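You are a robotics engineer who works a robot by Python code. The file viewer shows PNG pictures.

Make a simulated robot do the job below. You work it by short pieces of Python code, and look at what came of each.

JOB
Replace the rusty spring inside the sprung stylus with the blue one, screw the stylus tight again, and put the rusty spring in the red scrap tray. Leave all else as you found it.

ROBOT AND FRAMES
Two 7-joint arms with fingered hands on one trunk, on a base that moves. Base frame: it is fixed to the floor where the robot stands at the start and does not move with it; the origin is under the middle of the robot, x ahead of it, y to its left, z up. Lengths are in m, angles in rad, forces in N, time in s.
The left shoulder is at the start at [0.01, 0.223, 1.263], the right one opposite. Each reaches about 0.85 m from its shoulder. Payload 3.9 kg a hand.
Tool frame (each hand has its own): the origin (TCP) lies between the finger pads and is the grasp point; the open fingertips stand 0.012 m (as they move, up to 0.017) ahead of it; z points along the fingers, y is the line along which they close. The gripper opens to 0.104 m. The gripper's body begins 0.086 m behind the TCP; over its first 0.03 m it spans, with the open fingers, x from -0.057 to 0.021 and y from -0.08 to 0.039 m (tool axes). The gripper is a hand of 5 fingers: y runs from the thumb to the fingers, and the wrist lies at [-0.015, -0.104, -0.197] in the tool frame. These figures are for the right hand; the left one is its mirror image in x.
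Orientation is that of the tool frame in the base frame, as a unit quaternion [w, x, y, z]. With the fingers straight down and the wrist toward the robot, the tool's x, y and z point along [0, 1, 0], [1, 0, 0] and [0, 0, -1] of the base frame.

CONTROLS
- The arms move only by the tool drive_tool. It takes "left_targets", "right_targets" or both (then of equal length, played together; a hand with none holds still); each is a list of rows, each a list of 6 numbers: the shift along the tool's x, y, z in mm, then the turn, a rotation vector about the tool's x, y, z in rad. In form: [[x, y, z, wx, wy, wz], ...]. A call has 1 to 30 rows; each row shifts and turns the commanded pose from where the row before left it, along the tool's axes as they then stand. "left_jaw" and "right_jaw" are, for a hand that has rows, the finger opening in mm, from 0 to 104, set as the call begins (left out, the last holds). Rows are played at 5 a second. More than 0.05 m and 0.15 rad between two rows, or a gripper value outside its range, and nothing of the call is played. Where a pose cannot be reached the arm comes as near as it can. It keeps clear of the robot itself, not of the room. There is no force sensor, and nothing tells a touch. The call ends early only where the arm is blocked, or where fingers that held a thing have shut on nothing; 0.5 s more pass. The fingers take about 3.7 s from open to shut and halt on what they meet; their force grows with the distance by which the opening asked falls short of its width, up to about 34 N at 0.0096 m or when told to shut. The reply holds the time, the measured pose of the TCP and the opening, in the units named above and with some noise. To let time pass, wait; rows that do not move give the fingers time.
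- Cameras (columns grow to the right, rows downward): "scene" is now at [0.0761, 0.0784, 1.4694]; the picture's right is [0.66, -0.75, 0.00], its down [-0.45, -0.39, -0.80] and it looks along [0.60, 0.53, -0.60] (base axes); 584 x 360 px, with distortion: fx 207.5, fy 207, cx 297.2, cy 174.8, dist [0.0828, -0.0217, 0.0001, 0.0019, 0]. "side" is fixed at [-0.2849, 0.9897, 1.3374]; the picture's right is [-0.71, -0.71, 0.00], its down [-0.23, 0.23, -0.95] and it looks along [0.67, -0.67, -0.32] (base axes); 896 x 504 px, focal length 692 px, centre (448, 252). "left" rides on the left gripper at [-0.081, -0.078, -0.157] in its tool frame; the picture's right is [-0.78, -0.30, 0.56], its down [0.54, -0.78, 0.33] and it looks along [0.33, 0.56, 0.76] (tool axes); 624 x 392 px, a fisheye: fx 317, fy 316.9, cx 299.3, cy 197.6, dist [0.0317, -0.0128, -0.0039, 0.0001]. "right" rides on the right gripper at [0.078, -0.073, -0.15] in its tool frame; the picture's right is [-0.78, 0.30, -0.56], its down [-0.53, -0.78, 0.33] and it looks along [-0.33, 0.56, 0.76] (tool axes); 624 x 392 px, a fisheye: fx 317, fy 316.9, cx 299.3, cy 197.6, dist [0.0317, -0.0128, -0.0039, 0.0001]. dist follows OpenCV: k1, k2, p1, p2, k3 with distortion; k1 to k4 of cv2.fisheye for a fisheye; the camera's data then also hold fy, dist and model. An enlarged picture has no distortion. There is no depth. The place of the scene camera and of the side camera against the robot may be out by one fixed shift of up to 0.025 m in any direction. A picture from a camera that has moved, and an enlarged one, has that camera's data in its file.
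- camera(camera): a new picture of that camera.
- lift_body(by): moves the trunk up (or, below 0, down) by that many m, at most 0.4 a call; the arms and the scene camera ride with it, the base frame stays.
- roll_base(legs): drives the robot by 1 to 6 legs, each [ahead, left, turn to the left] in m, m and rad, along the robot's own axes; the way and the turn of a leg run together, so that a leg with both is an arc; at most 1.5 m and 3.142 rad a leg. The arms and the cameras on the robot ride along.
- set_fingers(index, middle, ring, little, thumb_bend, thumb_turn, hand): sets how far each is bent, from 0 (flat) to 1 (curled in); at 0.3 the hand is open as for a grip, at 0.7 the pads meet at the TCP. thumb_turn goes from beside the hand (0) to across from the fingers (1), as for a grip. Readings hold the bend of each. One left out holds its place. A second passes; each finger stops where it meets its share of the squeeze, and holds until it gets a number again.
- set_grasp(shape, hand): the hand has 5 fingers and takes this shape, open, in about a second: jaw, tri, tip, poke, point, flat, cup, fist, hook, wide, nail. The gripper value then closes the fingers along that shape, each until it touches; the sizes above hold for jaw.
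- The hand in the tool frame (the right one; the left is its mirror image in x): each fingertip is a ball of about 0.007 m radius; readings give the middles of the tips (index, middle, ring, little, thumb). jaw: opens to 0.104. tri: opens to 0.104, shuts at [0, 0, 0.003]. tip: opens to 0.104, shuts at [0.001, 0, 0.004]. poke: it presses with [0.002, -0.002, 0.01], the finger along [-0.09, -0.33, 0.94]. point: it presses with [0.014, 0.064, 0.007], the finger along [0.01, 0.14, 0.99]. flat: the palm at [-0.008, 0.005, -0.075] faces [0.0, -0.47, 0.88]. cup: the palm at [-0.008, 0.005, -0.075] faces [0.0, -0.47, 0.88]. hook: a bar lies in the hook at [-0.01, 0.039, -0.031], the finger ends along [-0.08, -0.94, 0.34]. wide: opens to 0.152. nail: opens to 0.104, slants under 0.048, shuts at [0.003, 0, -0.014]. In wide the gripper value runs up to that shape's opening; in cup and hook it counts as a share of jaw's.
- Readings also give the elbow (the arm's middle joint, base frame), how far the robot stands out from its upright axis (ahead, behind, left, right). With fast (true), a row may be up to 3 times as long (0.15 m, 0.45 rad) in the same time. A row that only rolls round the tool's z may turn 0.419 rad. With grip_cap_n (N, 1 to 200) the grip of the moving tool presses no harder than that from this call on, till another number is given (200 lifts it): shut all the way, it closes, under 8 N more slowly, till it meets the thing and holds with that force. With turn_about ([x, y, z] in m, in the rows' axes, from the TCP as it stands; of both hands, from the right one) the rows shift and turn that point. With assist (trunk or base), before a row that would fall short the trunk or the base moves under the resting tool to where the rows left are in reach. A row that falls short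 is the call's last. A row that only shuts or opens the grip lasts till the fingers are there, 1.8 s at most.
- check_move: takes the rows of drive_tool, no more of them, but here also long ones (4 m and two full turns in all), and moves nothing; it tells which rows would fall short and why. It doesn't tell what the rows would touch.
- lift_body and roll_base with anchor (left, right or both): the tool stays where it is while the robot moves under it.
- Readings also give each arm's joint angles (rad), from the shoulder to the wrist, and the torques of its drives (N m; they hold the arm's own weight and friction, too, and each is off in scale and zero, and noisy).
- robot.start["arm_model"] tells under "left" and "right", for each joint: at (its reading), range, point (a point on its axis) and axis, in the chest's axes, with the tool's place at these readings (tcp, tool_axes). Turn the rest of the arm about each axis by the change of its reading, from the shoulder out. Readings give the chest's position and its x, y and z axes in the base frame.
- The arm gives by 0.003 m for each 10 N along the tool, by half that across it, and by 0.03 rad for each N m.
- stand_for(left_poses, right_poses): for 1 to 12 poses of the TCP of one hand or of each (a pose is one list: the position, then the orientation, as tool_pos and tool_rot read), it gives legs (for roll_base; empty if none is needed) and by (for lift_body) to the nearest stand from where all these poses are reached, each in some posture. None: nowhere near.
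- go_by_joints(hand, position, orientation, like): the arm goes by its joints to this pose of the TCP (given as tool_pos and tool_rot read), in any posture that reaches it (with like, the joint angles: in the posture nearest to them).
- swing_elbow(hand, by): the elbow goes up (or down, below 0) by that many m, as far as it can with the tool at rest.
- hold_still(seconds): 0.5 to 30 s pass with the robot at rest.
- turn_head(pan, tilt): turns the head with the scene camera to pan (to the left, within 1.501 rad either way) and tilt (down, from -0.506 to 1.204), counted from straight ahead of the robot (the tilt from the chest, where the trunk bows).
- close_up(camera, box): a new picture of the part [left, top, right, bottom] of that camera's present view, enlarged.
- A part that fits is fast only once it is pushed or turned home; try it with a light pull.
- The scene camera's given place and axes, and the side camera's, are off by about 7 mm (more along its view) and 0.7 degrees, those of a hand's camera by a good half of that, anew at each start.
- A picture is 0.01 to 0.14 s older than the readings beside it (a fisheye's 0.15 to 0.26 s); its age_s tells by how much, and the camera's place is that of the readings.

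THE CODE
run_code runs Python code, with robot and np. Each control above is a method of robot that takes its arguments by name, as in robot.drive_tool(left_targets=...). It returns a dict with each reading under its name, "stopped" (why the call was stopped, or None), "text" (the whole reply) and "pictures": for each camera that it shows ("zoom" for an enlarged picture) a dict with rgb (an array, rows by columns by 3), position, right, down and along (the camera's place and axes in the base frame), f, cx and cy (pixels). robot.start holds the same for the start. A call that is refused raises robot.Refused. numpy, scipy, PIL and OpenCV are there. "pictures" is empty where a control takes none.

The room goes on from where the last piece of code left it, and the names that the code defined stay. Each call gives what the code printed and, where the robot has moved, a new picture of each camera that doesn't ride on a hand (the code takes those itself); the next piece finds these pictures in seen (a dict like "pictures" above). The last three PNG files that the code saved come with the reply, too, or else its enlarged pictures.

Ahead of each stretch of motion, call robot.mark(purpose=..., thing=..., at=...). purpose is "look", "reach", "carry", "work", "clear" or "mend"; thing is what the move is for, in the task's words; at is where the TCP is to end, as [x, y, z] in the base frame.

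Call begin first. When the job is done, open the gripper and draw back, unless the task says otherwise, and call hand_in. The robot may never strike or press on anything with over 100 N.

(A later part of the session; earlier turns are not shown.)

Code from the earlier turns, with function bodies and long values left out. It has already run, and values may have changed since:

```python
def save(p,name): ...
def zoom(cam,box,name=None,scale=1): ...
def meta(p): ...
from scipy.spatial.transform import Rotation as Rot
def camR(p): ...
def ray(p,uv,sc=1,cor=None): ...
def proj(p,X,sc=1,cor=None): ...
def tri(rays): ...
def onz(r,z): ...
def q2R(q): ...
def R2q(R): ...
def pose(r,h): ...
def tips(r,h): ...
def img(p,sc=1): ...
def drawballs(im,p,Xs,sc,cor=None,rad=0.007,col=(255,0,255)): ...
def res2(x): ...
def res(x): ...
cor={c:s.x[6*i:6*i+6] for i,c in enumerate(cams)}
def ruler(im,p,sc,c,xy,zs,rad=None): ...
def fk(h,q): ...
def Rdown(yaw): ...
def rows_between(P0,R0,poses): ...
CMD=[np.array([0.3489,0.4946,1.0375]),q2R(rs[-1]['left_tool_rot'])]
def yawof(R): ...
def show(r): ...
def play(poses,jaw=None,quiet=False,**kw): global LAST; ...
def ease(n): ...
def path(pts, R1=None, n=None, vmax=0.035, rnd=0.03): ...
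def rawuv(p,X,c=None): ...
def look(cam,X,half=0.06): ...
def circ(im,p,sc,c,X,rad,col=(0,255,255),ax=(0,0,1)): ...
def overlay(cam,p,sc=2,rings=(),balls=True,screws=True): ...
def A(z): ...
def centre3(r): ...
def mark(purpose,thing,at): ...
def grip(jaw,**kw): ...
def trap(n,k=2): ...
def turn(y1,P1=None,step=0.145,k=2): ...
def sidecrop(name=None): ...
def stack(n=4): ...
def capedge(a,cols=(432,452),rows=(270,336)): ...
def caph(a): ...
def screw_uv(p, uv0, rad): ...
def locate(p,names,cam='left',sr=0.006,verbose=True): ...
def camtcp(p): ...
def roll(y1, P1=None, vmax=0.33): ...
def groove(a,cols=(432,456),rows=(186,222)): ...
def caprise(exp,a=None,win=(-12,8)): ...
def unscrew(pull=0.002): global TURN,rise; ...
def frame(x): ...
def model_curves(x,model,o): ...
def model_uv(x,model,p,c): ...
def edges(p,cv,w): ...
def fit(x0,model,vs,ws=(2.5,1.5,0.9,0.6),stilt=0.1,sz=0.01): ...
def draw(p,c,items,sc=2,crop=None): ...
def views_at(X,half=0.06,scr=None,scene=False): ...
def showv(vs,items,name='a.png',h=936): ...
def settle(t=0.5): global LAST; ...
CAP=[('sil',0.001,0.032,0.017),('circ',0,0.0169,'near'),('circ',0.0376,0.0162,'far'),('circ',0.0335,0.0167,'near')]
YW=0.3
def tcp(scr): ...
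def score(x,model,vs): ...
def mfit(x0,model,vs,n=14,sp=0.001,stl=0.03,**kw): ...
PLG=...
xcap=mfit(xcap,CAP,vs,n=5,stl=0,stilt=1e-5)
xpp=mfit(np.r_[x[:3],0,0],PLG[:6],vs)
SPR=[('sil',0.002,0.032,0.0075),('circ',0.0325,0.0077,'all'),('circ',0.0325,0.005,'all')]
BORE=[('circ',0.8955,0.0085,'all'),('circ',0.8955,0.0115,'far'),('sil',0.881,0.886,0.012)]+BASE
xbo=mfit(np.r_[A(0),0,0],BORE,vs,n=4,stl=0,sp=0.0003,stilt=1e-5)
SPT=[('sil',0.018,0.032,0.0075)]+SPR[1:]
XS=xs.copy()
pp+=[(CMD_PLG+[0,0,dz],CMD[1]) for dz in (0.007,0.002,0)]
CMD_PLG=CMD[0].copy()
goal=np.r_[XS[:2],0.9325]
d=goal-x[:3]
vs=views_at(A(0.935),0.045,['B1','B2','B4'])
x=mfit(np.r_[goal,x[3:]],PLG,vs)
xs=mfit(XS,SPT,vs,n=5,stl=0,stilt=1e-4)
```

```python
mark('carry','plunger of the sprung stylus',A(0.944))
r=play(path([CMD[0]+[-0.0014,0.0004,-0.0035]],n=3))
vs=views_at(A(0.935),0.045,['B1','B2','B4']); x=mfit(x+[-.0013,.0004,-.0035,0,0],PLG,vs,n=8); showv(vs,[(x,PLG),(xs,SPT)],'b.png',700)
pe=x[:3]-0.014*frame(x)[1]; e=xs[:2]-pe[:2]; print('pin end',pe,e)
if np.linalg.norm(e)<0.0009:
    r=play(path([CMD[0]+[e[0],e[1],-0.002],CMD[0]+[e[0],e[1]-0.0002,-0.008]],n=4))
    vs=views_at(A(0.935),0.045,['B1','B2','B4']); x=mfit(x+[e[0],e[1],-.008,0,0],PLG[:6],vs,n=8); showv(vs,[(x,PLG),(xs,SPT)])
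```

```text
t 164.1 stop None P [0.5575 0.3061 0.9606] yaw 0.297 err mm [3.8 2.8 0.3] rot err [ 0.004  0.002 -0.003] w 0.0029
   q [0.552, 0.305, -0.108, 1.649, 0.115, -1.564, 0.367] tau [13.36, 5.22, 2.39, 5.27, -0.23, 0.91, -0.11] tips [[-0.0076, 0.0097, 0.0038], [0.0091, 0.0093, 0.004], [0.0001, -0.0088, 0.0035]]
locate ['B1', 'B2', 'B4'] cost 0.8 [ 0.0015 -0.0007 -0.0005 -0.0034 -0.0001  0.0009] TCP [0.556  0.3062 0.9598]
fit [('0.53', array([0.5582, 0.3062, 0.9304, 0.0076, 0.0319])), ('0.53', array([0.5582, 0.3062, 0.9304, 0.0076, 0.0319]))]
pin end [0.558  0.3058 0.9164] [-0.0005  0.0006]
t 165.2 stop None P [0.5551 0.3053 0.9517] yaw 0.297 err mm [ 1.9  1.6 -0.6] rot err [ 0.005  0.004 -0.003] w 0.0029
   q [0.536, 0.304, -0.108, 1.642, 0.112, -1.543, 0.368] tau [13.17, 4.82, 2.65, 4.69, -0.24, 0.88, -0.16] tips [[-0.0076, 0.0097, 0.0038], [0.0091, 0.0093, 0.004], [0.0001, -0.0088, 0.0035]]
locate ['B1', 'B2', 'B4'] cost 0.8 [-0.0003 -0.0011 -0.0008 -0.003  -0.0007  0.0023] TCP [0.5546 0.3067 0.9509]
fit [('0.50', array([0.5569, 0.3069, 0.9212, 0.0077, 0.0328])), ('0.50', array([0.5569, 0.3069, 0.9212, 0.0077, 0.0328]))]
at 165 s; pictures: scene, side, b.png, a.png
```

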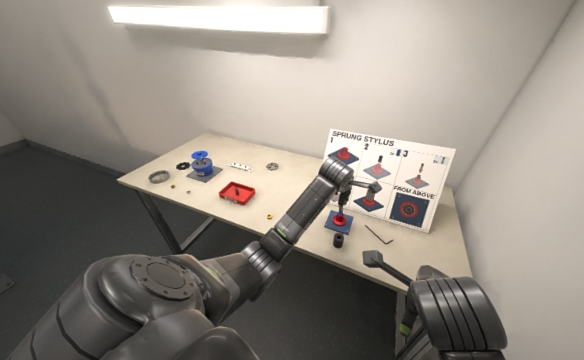

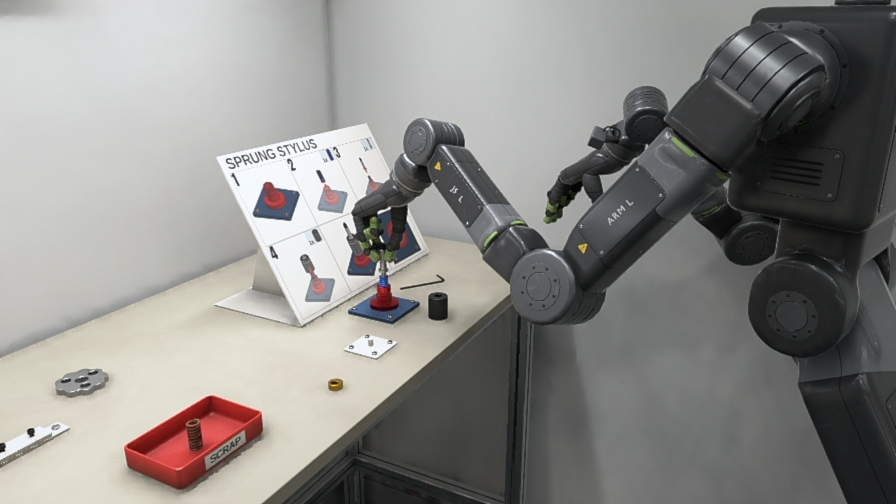

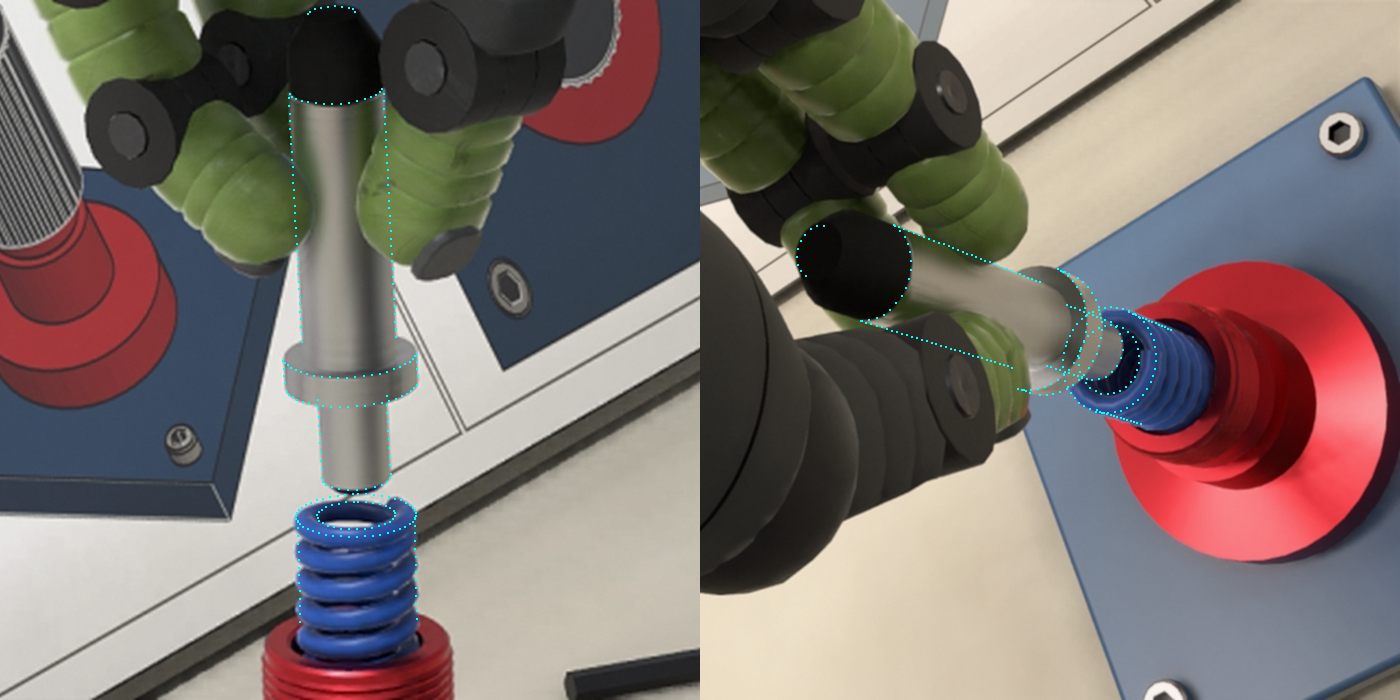

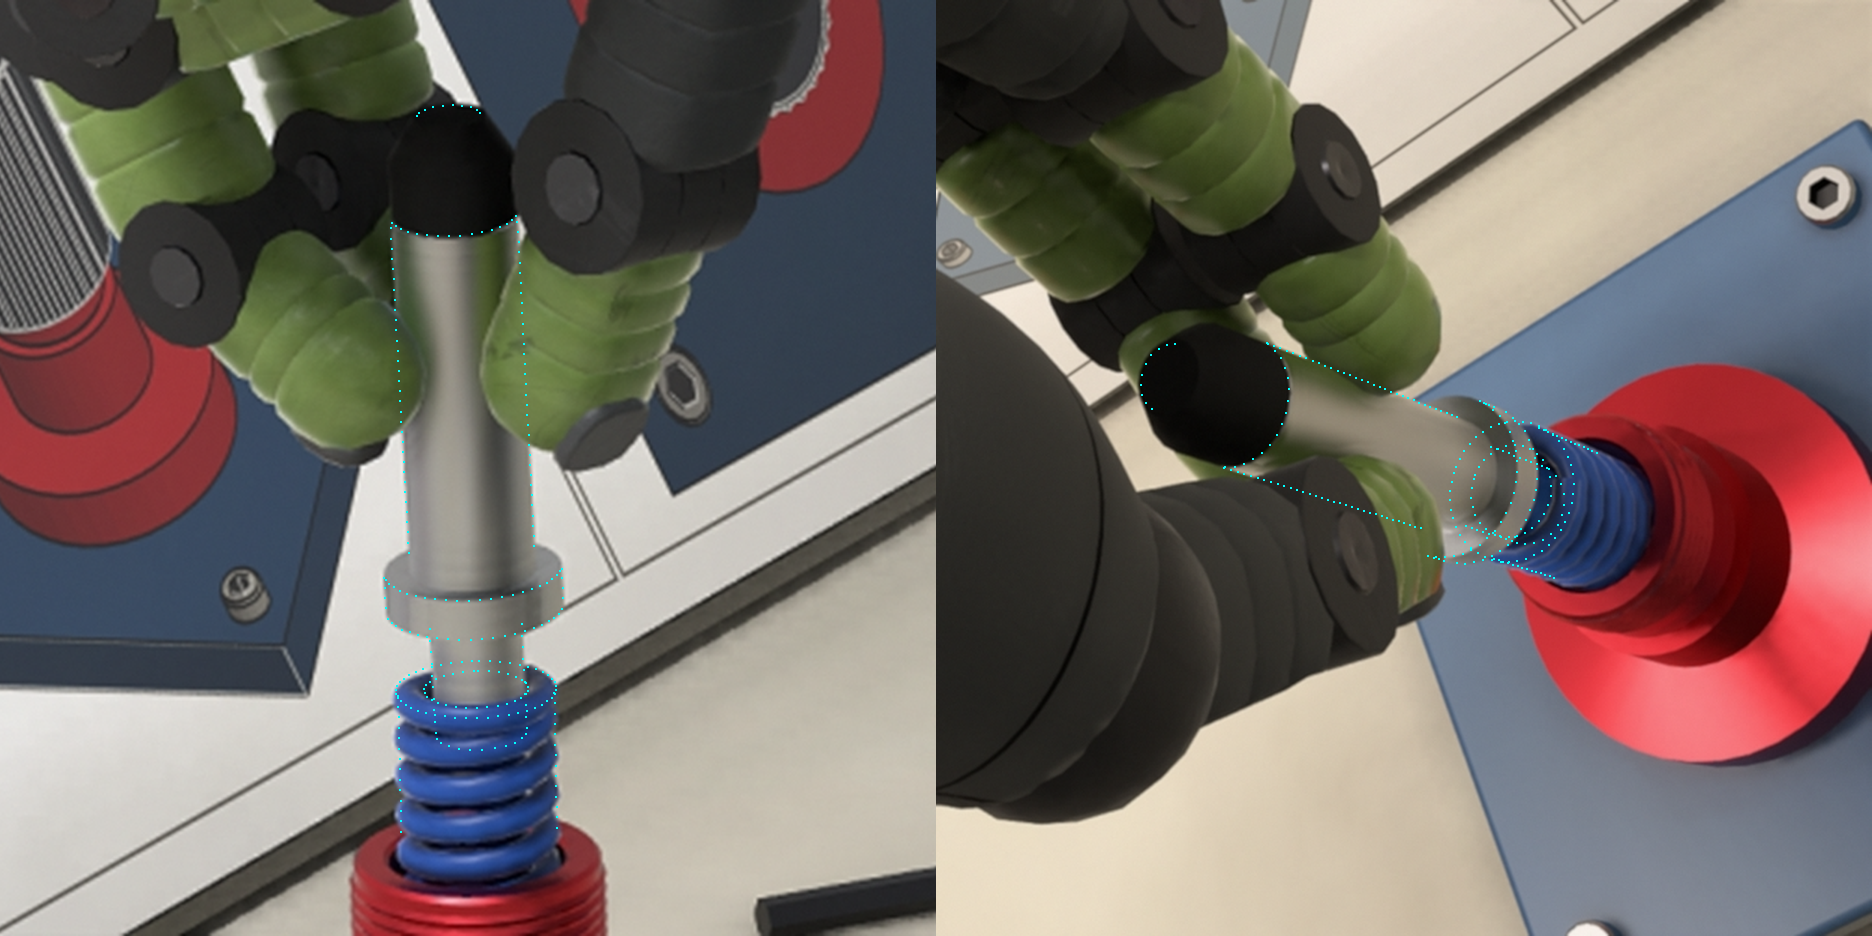

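```python
mark('carry','plunger of the sprung stylus',A(0.943))
r=play(path([CMD[0]+[0.0007,-0.0006,-0.008]],n=4))
vs=views_at(A(0.935),0.045,['B1','B2','B4']); x=mfit(x+[.0007,-.0006,-.0078,0,0],PLG[:6],vs,n=8); showv(vs,[(x,PLG[:6])],'b.png',700)
if x[2]<0.9148:
    mark('clear','plunger of the sprung stylus',A(0.99))
    r=grip(46,grip_cap_n=200)
    vs=views_at(A(0.935),0.045,['B1','B2','B4']); xp=mfit(np.r_[x[:3],0,0],PLG[:6],vs,n=8); showv(vs,[(xp,PLG[:6])]); T=tcp(['B1','B2','B4'])
```

```text
t 166.4 stop None P [0.5566 0.3054 0.9446] yaw 0.297 err mm [2.7 2.3 0.3] rot err [ 0.004  0.002 -0.003] w 0.0029
   q [0.525, 0.302, -0.11, 1.632, 0.106, -1.522, 0.372] tau [13.01, 4.21, 1.86, 5.31, -0.39, 0.72, -0.05] tips [[-0.0076, 0.0097, 0.0038], [0.0091, 0.0093, 0.004], [0.0001, -0.0088, 0.0035]]
locate ['B1', 'B2', 'B4'] cost 0.7 [ 0.0006  0.0001  0.0005 -0.0034 -0.0007  0.0023] TCP [0.5553 0.3063 0.9425]
fit [('0.52', array([0.5575, 0.3065, 0.9135, 0.0073, 0.0205])), ('0.52', array([0.5575, 0.3065, 0.9135, 0.0071, 0.0205]))]
t 168.4 stop None P [0.5564 0.3061 0.9432] yaw 0.297 err mm [ 2.5  3.  -1.1] rot err [ 0.005  0.004 -0.003] w 0.0455
   q [0.525, 0.302, -0.11, 1.63, 0.106, -1.52, 0.372] tau [13.41, 4.37, 1.96, 4.94, -0.25, 0.71, -0.07] tips [[-0.0085, 0.0303, 0.0037], [0.009, 0.0302, 0.0044], [-0.0006, -0.0308, 0.0035]]
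locate ['B1', 'B2', 'B4'] cost 0.8 [ 0.0007  0.0002 -0.0001 -0.0037 -0.0005  0.0023] TCP [0.5551 0.3062 0.9423]
fit [('0.78', array([0.5572, 0.3062, 0.9132, 0.0055, 0.006 ])), ('0.78', array([0.5572, 0.3062, 0.9132, 0.0055, 0.006 ]))]
locate ['B1', 'B2', 'B4'] cost 0.8 [ 0.0007  0.0002 -0.0001 -0.0037 -0.0005  0.0023] TCP [0.5551 0.3062 0.9423]
at 168 s; pictures: scene, side, b.png, a.png
```

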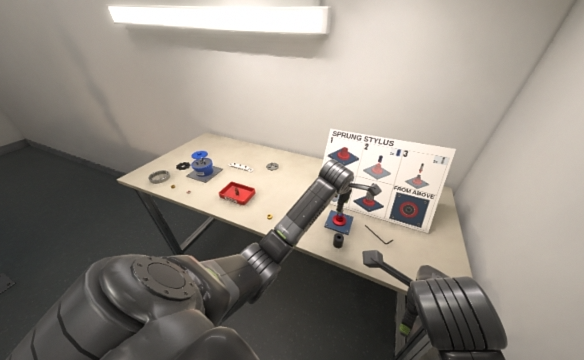

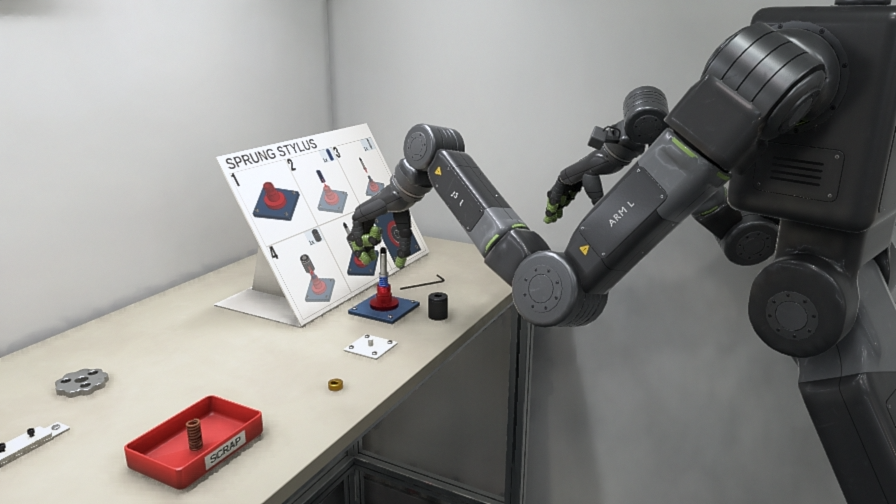

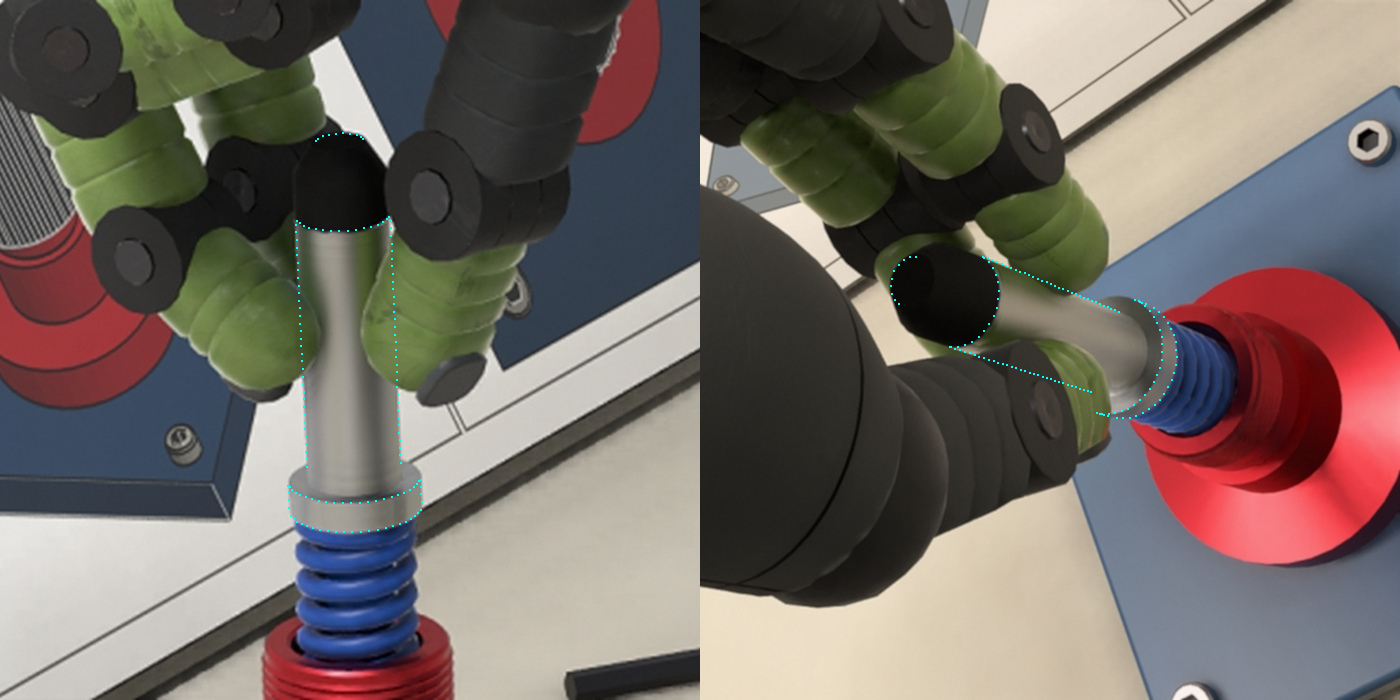

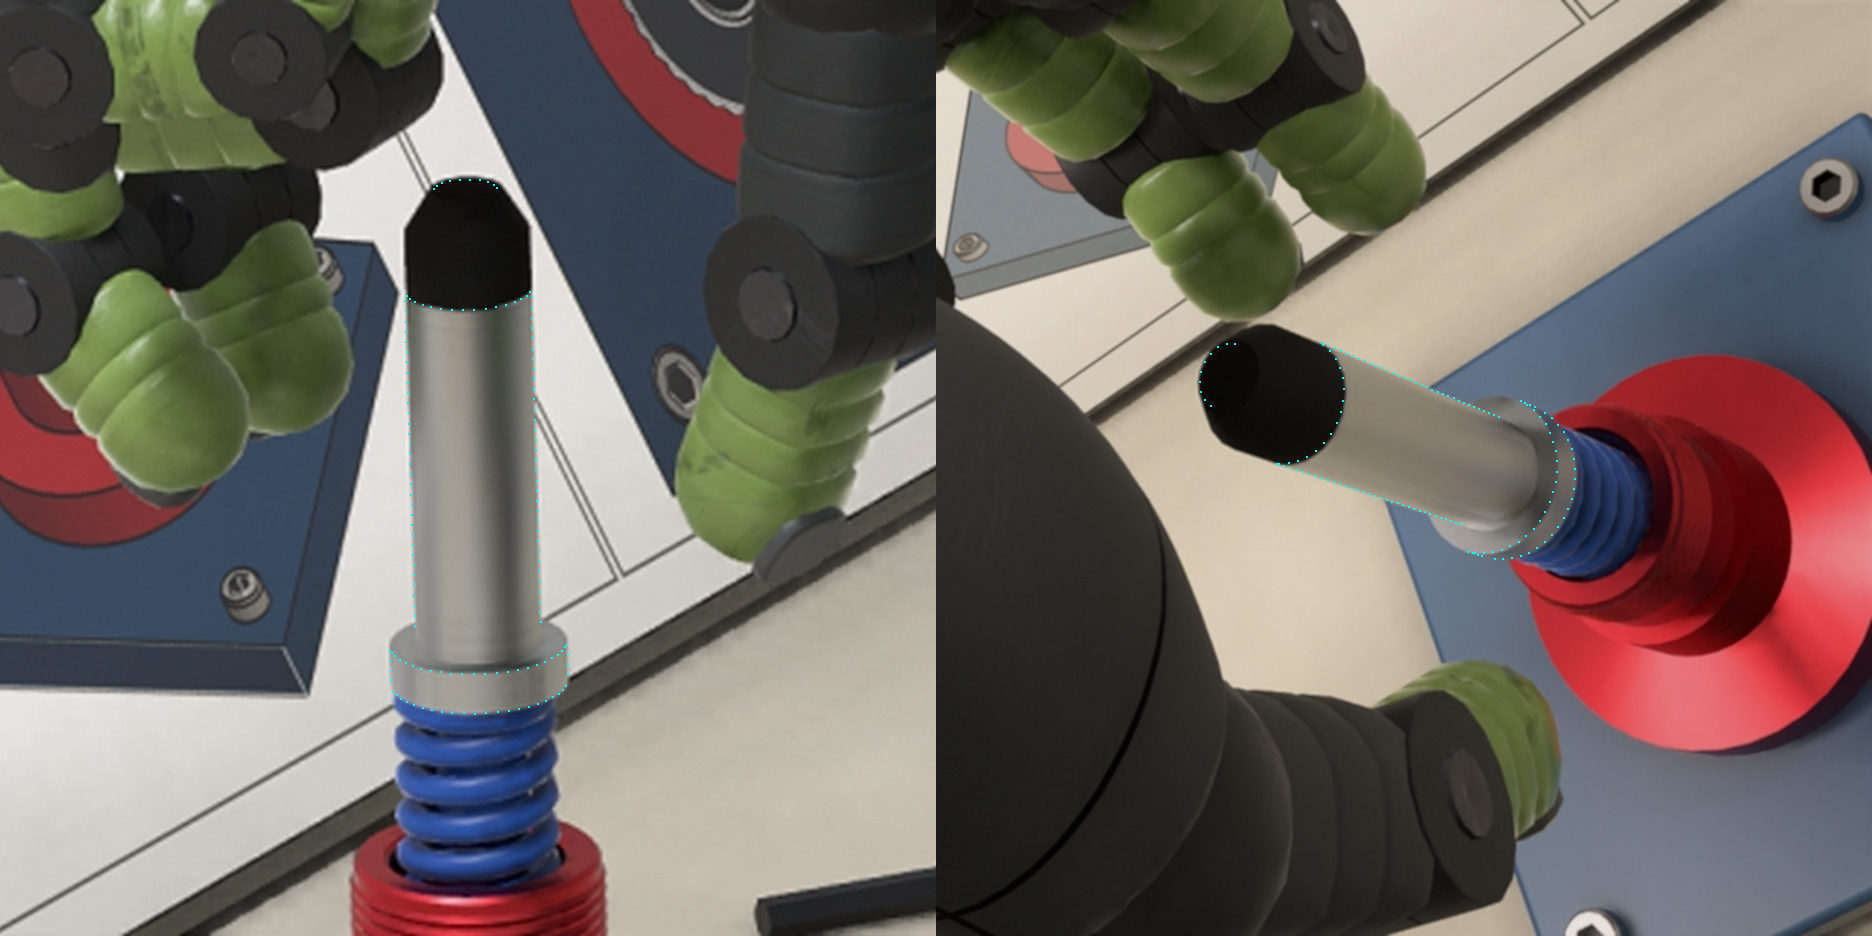

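```python
XP=xp.copy()
vc=[(look('side',np.r_[xcap[:2],0.87],0.05),cor['side']),(look('scene',np.r_[xcap[:2],0.87],0.05),cor['scene'])]
xcap2=mfit(xcap,CAP,vc,n=4,stl=0,stilt=1e-5); print(xcap,xcap2)
want=np.r_[(xcap[:2]+xcap2[:2])/2,0.8755]-Rdown(YW)@[0,0.0012,0]
d=want-T+[0,0,-0.0008]
mark('reach','cap of the sprung stylus',want)
pp=path([CMD[0]+[0,0,0.05],CMD[0]+[d[0],d[1],0.048],CMD[0]+d+[0,0,0.03]],rnd=0.022,n=12)
r=play(pp)
T=tcp(['B2','W2','B1']); print(T-want)
d=want-T; assert np.linalg.norm(d[:2])<0.004
r=play(path([CMD[0]+[d[0],d[1],-0.012],CMD[0]+[d[0],d[1],-0.03]],n=5))
vs=views_at(np.r_[xcap[:2],0.87],0.06,['B2','W2']); T=tcp(['B2','W2']); print(T-want); x=mfit(xcap,CAP,vs,n=4,stl=0,stilt=1e-5); showv(vs,[(x,CAP)])
```

```text
fit [('0.74', array([0.4741, 0.2587, 0.8502, 0.    , 0.    ])), ('0.74', array([0.4741, 0.2587, 0.8502, 0.    , 0.    ]))]
[ 0.4735  0.2589  0.8505 -0.      0.    ] [0.4741 0.2587 0.8502 0.     0.    ]
t 171.2 stop None P [0.472  0.258  0.9058] yaw 0.297 err mm [ 0.6  2.7 -0.9] rot err [ 0.004  0.002 -0.003] w 0.0456
   q [0.257, 0.267, -0.157, 1.93, 0.012, -1.562, 0.478] tau [9.58, 3.13, 2.02, 5.12, -0.44, 0.73, -0.07] tips [[-0.0085, 0.0303, 0.0037], [0.009, 0.0302, 0.0044], [-0.0006, -0.0308, 0.0035]]
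locate ['B2', 'W2', 'B1'] cost 8.6 [-0.0006 -0.0022 -0.0061 -0.0071 -0.0006  0.0109] TCP [0.4707 0.2573 0.9112]
[-0.0019 -0.0011  0.0357]
t 172.5 stop None P [0.4753 0.26   0.8759] yaw 0.297 err mm [ 2.   3.6 -0.8] rot err [ 0.005  0.004 -0.003] w 0.0456
   q [0.22, 0.262, -0.162, 1.869, -0.003, -1.466, 0.489] tau [9.2, 3.76, 1.78, 5.54, -0.42, 0.72, -0.03] tips [[-0.0085, 0.0303, 0.0037], [0.009, 0.0302, 0.0044], [-0.0006, -0.0308, 0.0035]]
locate ['B2', 'W2'] cost 1.2 [ 0.0003 -0.0005 -0.0048 -0.0006 -0.0017  0.0052] TCP [0.4733 0.2586 0.879 ]
locate ['B2', 'W2'] cost 1.2 [ 0.0003 -0.0005 -0.0048 -0.0006 -0.0017  0.0051] TCP [0.4733 0.2586 0.879 ]
[0.0006 0.0002 0.0035]
fit [('0.61', array([ 0.4736,  0.2589,  0.8504, -0.    , -0.    ])), ('0.61', array([ 0.4736,  0.2589,  0.8504, -0.    , -0.    ]))]
at 172 s; pictures: scene, side, a.png
```

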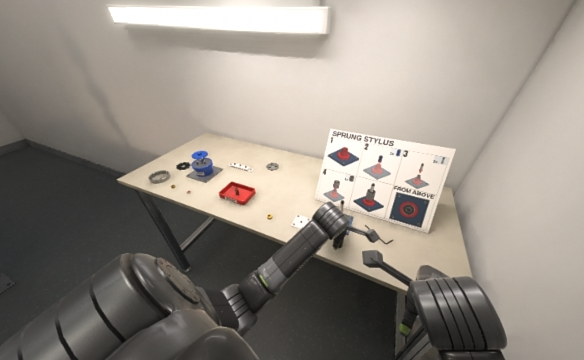

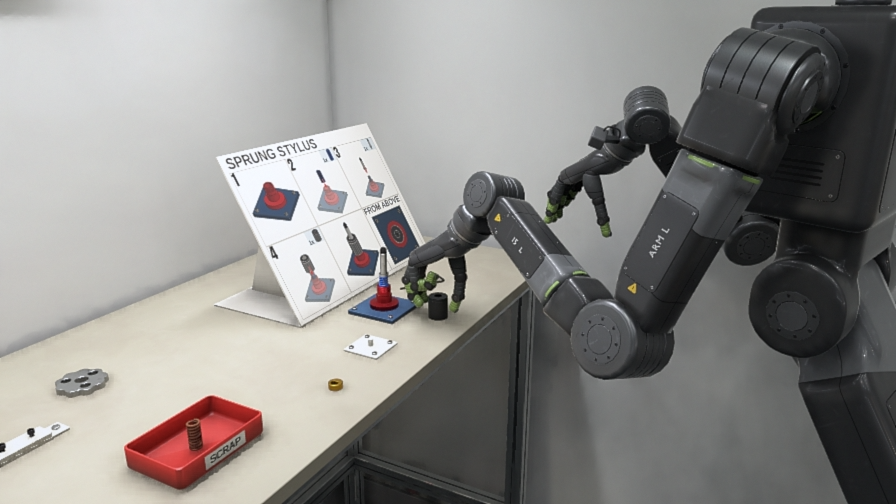

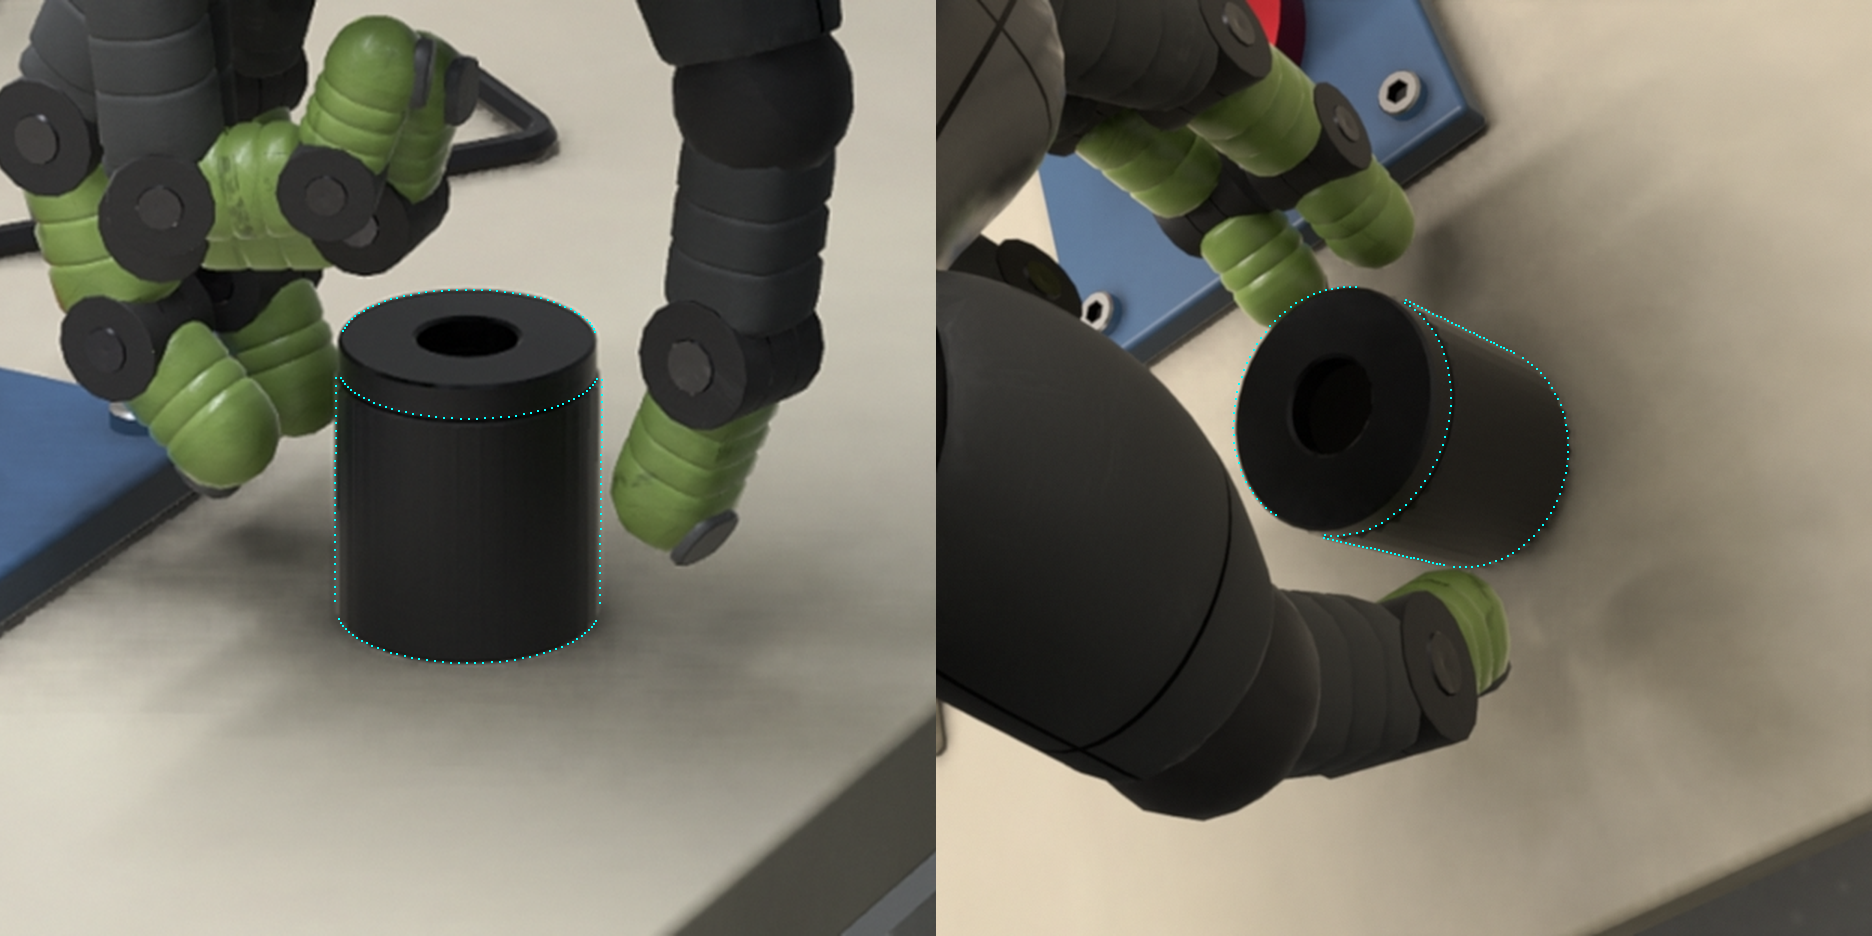

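```python
mark('reach','cap of the sprung stylus',want)
r=grip(23)
vs=views_at(np.r_[xcap[:2],0.87],0.06,['B2','W2']); x=mfit(x,CAP,vs,n=8,stl=0.015); showv(vs,[(x,CAP)],'b.png',600)
assert np.linalg.norm(x[3:])<0.06
goal=A(0.971); d=goal-x[:3]; Y2=1.1
d=d+Rdown(YW)@[0,0.0015,0]-Rdown(Y2)@[0,0.0015,0]
pp=path([CMD[0]+[0,0,0.133],CMD[0]+[d[0],d[1],0.133],CMD[0]+d],Rdown(Y2),rnd=0.04,n=15)
print(robot.check_move(left_targets=rows_between(*CMD,pp))['text'])
mark('carry','cap of the sprung stylus',A(0.916))
r=play(pp); settle()
vs=views_at(A(0.965),0.06,['B2','B3','B4']); x=mfit(np.r_[goal,0,0],CAP,vs,n=20,sp=0.0015,stl=0.02); xp=mfit(XP,PLG[:5],vs,n=4); showv(vs,[(x,CAP),(xp,PLG[:5])])
```

```text
t 174.0 stop None P [0.4753 0.26   0.876 ] yaw 0.297 err mm [ 2.   3.6 -0.7] rot err [ 0.004  0.002 -0.003] w 0.0287
   q [0.22, 0.262, -0.162, 1.869, -0.003, -1.466, 0.489] tau [9.76, 3.66, 1.93, 5.37, -0.39, 0.77, -0.07] tips [[-0.0092, 0.0206, 0.0037], [0.0089, 0.0187, 0.0032], [-0.0006, -0.0202, 0.0019]]
locate ['B2', 'W2'] cost 0.7 [ 0.0009  0.0006 -0.0031 -0.0008 -0.001   0.005 ] TCP [0.4729 0.2591 0.877 ]
fit [('0.53', array([ 0.4747,  0.2595,  0.8509, -0.0017, -0.026 ])), ('0.53', array([ 0.4747,  0.2595,  0.8509, -0.0017, -0.0259]))]
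every row is in reach
left fingertips at the last pose, as now bent (base frame): [[0.577, 0.319, 0.992], [0.56, 0.325, 0.993], [0.534, 0.309, 1.057], [0.524, 0.314, 1.063], [0.55, 0.287, 0.994]]
t 177.6 stop None P [0.5595 0.3049 0.9955] yaw 1.098 err mm [ 2.3  2.5 -1.3] rot err [-0.    -0.002 -0.002] w 0.0278
   q [0.738, 0.138, -0.178, 1.485, -0.387, -1.904, 0.986] tau [15.16, 1.9, 1.02, 4.99, -0.68, 0.51, -0.08] tips [[-0.0092, 0.0206, 0.0037], [0.0086, 0.0206, 0.0036], [-0.0006, -0.0202, 0.0019]]
t 178.1 stop None P [0.5594 0.3048 0.9954] yaw 1.094 err mm [ 2.2  2.4 -1.4] rot err [-0.004  0.001 -0.006] w 0.0278
   q [0.738, 0.138, -0.178, 1.485, -0.387, -1.904, 0.986] tau [15.17, 2.13, 1.07, 4.92, -0.61, 0.51, -0.08] tips [[-0.0092, 0.0206, 0.0037], [0.0086, 0.0206, 0.0036], [-0.0006, -0.0202, 0.0019]]
locate ['B2', 'B3', 'B4'] cost 3.4 [ 0.0025 -0.0001  0.0007  0.0035 -0.0059 -0.0013] TCP [0.558  0.3054 0.995 ]
fit [('0.45', array([ 0.5589,  0.3069,  0.9708, -0.0074,  0.0317])), ('0.45', array([ 0.5589,  0.3069,  0.9708, -0.0074,  0.0317]))]
fit [('0.64', array([ 0.5563,  0.3071,  0.9138,  0.0096, -0.0028])), ('0.64', array([ 0.5563,  0.3071,  0.9138,  0.0097, -0.0028]))]
at 178 s; pictures: scene, side, b.png, a.png
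```

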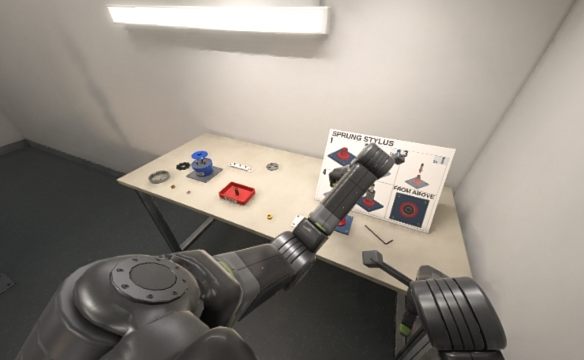

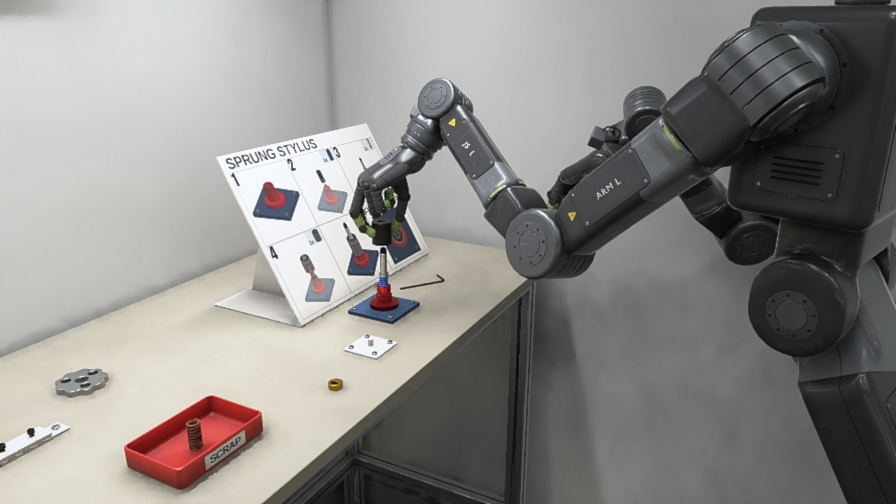

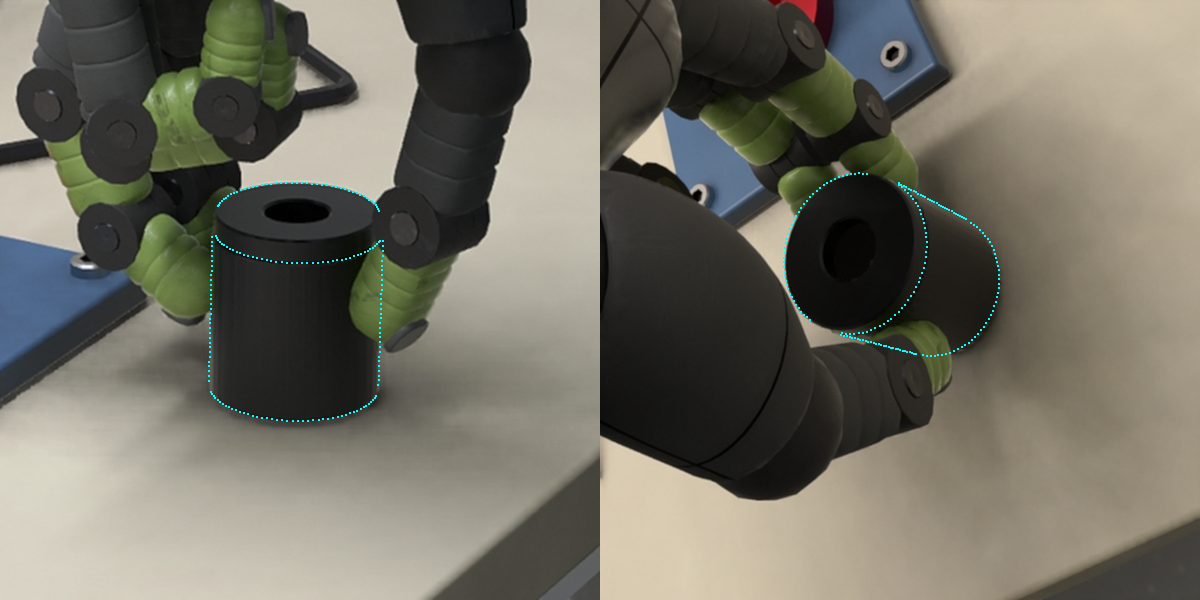

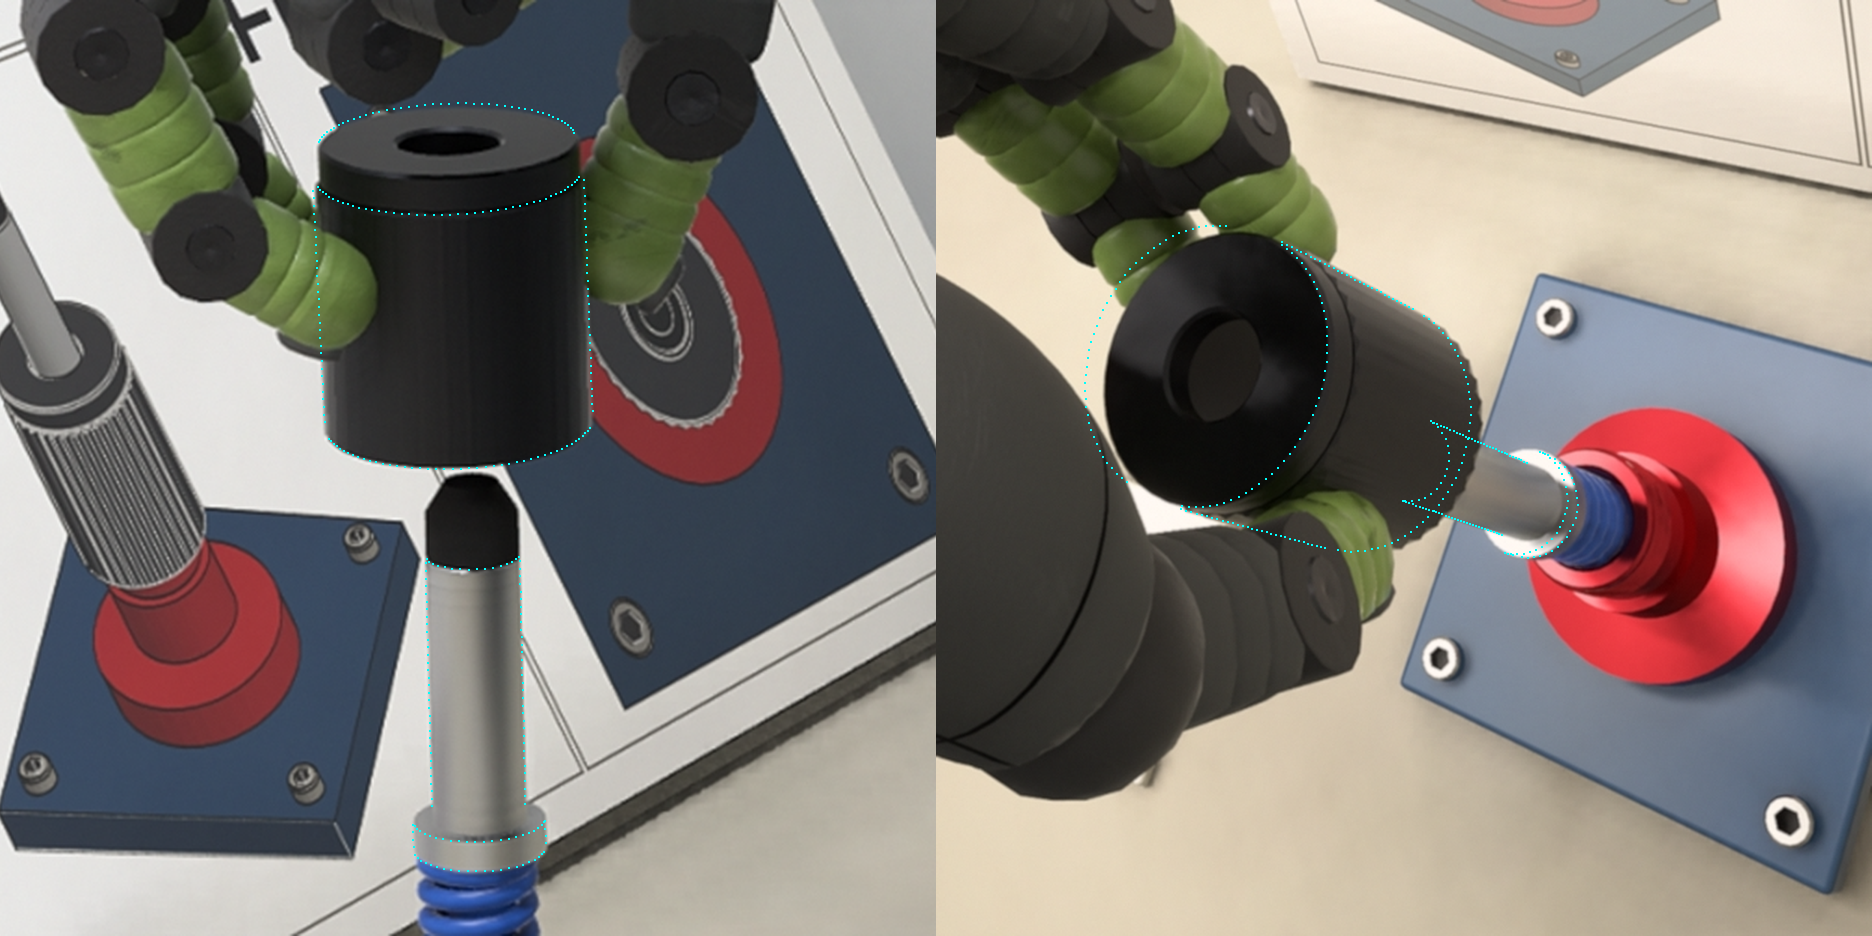

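```python
def pick(vs,uvs,h=936):
    rays=[]
    for (p,c),uv,i in zip(vs,uvs,range(3)):
        H,W=p['rgb'].shape[:2]; sc=h/H; rays.append(ray(p,(uv[0]-i*h+(int(W*sc)-h)//2,uv[1]),sc,c))
    return tri(rays)
top,e=pick(vs,[(449,141),(1213,365)]); print(top,e)
CAP=[('sil',0.001,0.032,0.017),('circ',0,0.0169,'near'),('circ',0.0376,0.0162,'far'),('circ',0.0333,0.0166,'near'),('circ',0.038,0.0066,'all')]
x=mfit(np.r_[top-[0,0,0.038],0,0],CAP,vs,n=20,sp=0.0006,stl=0.015); showv(vs,[(x,CAP),(XP,PLG[:6]),(xbo,BORE)])
print('top',x[:3]+0.036*frame(x)[1],'plunger tip',XP[:3]+0.05*frame(XP)[1])
```

```text
[0.5601 0.3058 1.0076] [0.0006628551277359618, 0.0006628551277359296]
fit [('0.43', array([ 0.5588,  0.3063,  0.9698,  0.0266, -0.014 ])), ('0.43', array([ 0.5588,  0.3063,  0.9698,  0.0276, -0.0148]))]
top [0.5598 0.3058 1.0058] plunger tip [0.5575 0.3065 0.9632]
at 178 s; pictures: a.png
```

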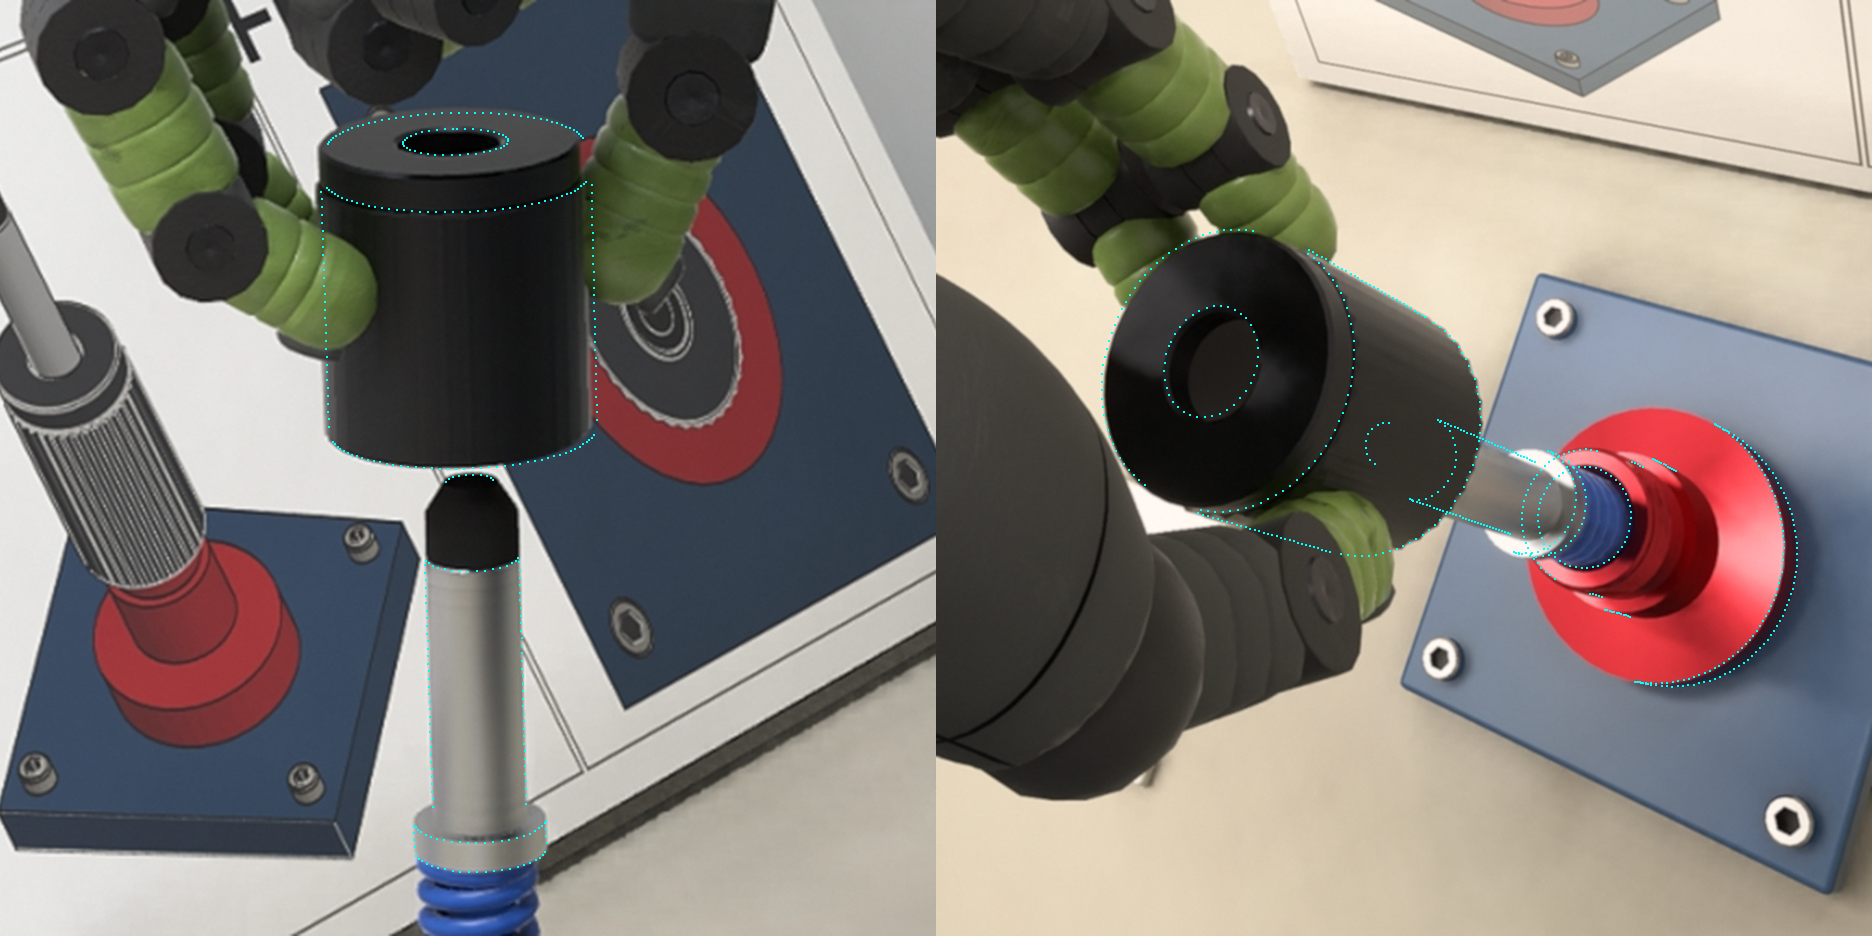

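```python
Rn=Rot.from_rotvec([-0.009,-0.022,0]).as_matrix()@CMD[1]
mark('carry','cap of the sprung stylus',A(0.916))
r=play(path([CMD[0]+[-0.002,0,-0.012],CMD[0]+[-0.002,0,-0.038]],Rn,n=6)); settle()
vs=views_at(A(0.94),0.055,['B2','B3','B4']); x=mfit(np.r_[A(0.932),0,0],CAP,vs,n=20,sp=0.001,stl=0.015); showv(vs,[(x,CAP),(XP,PLG[:6]),(xbo,BORE)])
print('top',x[:3]+0.036*frame(x)[1],'plunger tip',XP[:3]+0.05*frame(XP)[1])
```

```text
t 180.3 stop None P [0.5577 0.3045 0.9578] yaw 1.098 err mm [ 2.5  2.1 -1. ] rot err [ 0.006  0.    -0.002] w 0.0276
   q [0.661, 0.131, -0.173, 1.473, -0.393, -1.812, 1.038] tau [14.45, 2.05, 1.01, 4.94, -0.68, 0.37, -0.13] tips [[-0.0092, 0.0206, 0.0037], [0.008, 0.0205, 0.0037], [-0.0011, -0.0198, 0.0023]]
t 180.8 stop None P [0.5576 0.3043 0.9578] yaw 1.098 err mm [ 2.4  1.9 -1. ] rot err [ 0.006  0.    -0.002] w 0.0276
   q [0.661, 0.131, -0.173, 1.475, -0.393, -1.812, 1.038] tau [14.79, 1.88, 0.83, 4.97, -0.67, 0.47, -0.03] tips [[-0.0092, 0.0206, 0.0037], [0.008, 0.0205, 0.0037], [-0.0011, -0.0198, 0.0023]]
locate ['B2', 'B3', 'B4'] cost 2.8 [ 0.0023  0.0004 -0.0006  0.0033 -0.0059 -0.0009] TCP [0.557  0.3048 0.9564]
fit [('0.43', array([ 0.5592,  0.3048,  0.9312, -0.0087,  0.0115])), ('0.43', array([ 0.5592,  0.3048,  0.9312, -0.0107,  0.0126]))]
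top [0.5589 0.3052 0.9672] plunger tip [0.5575 0.3065 0.9632]
at 181 s; pictures: scene, side, a.png
```

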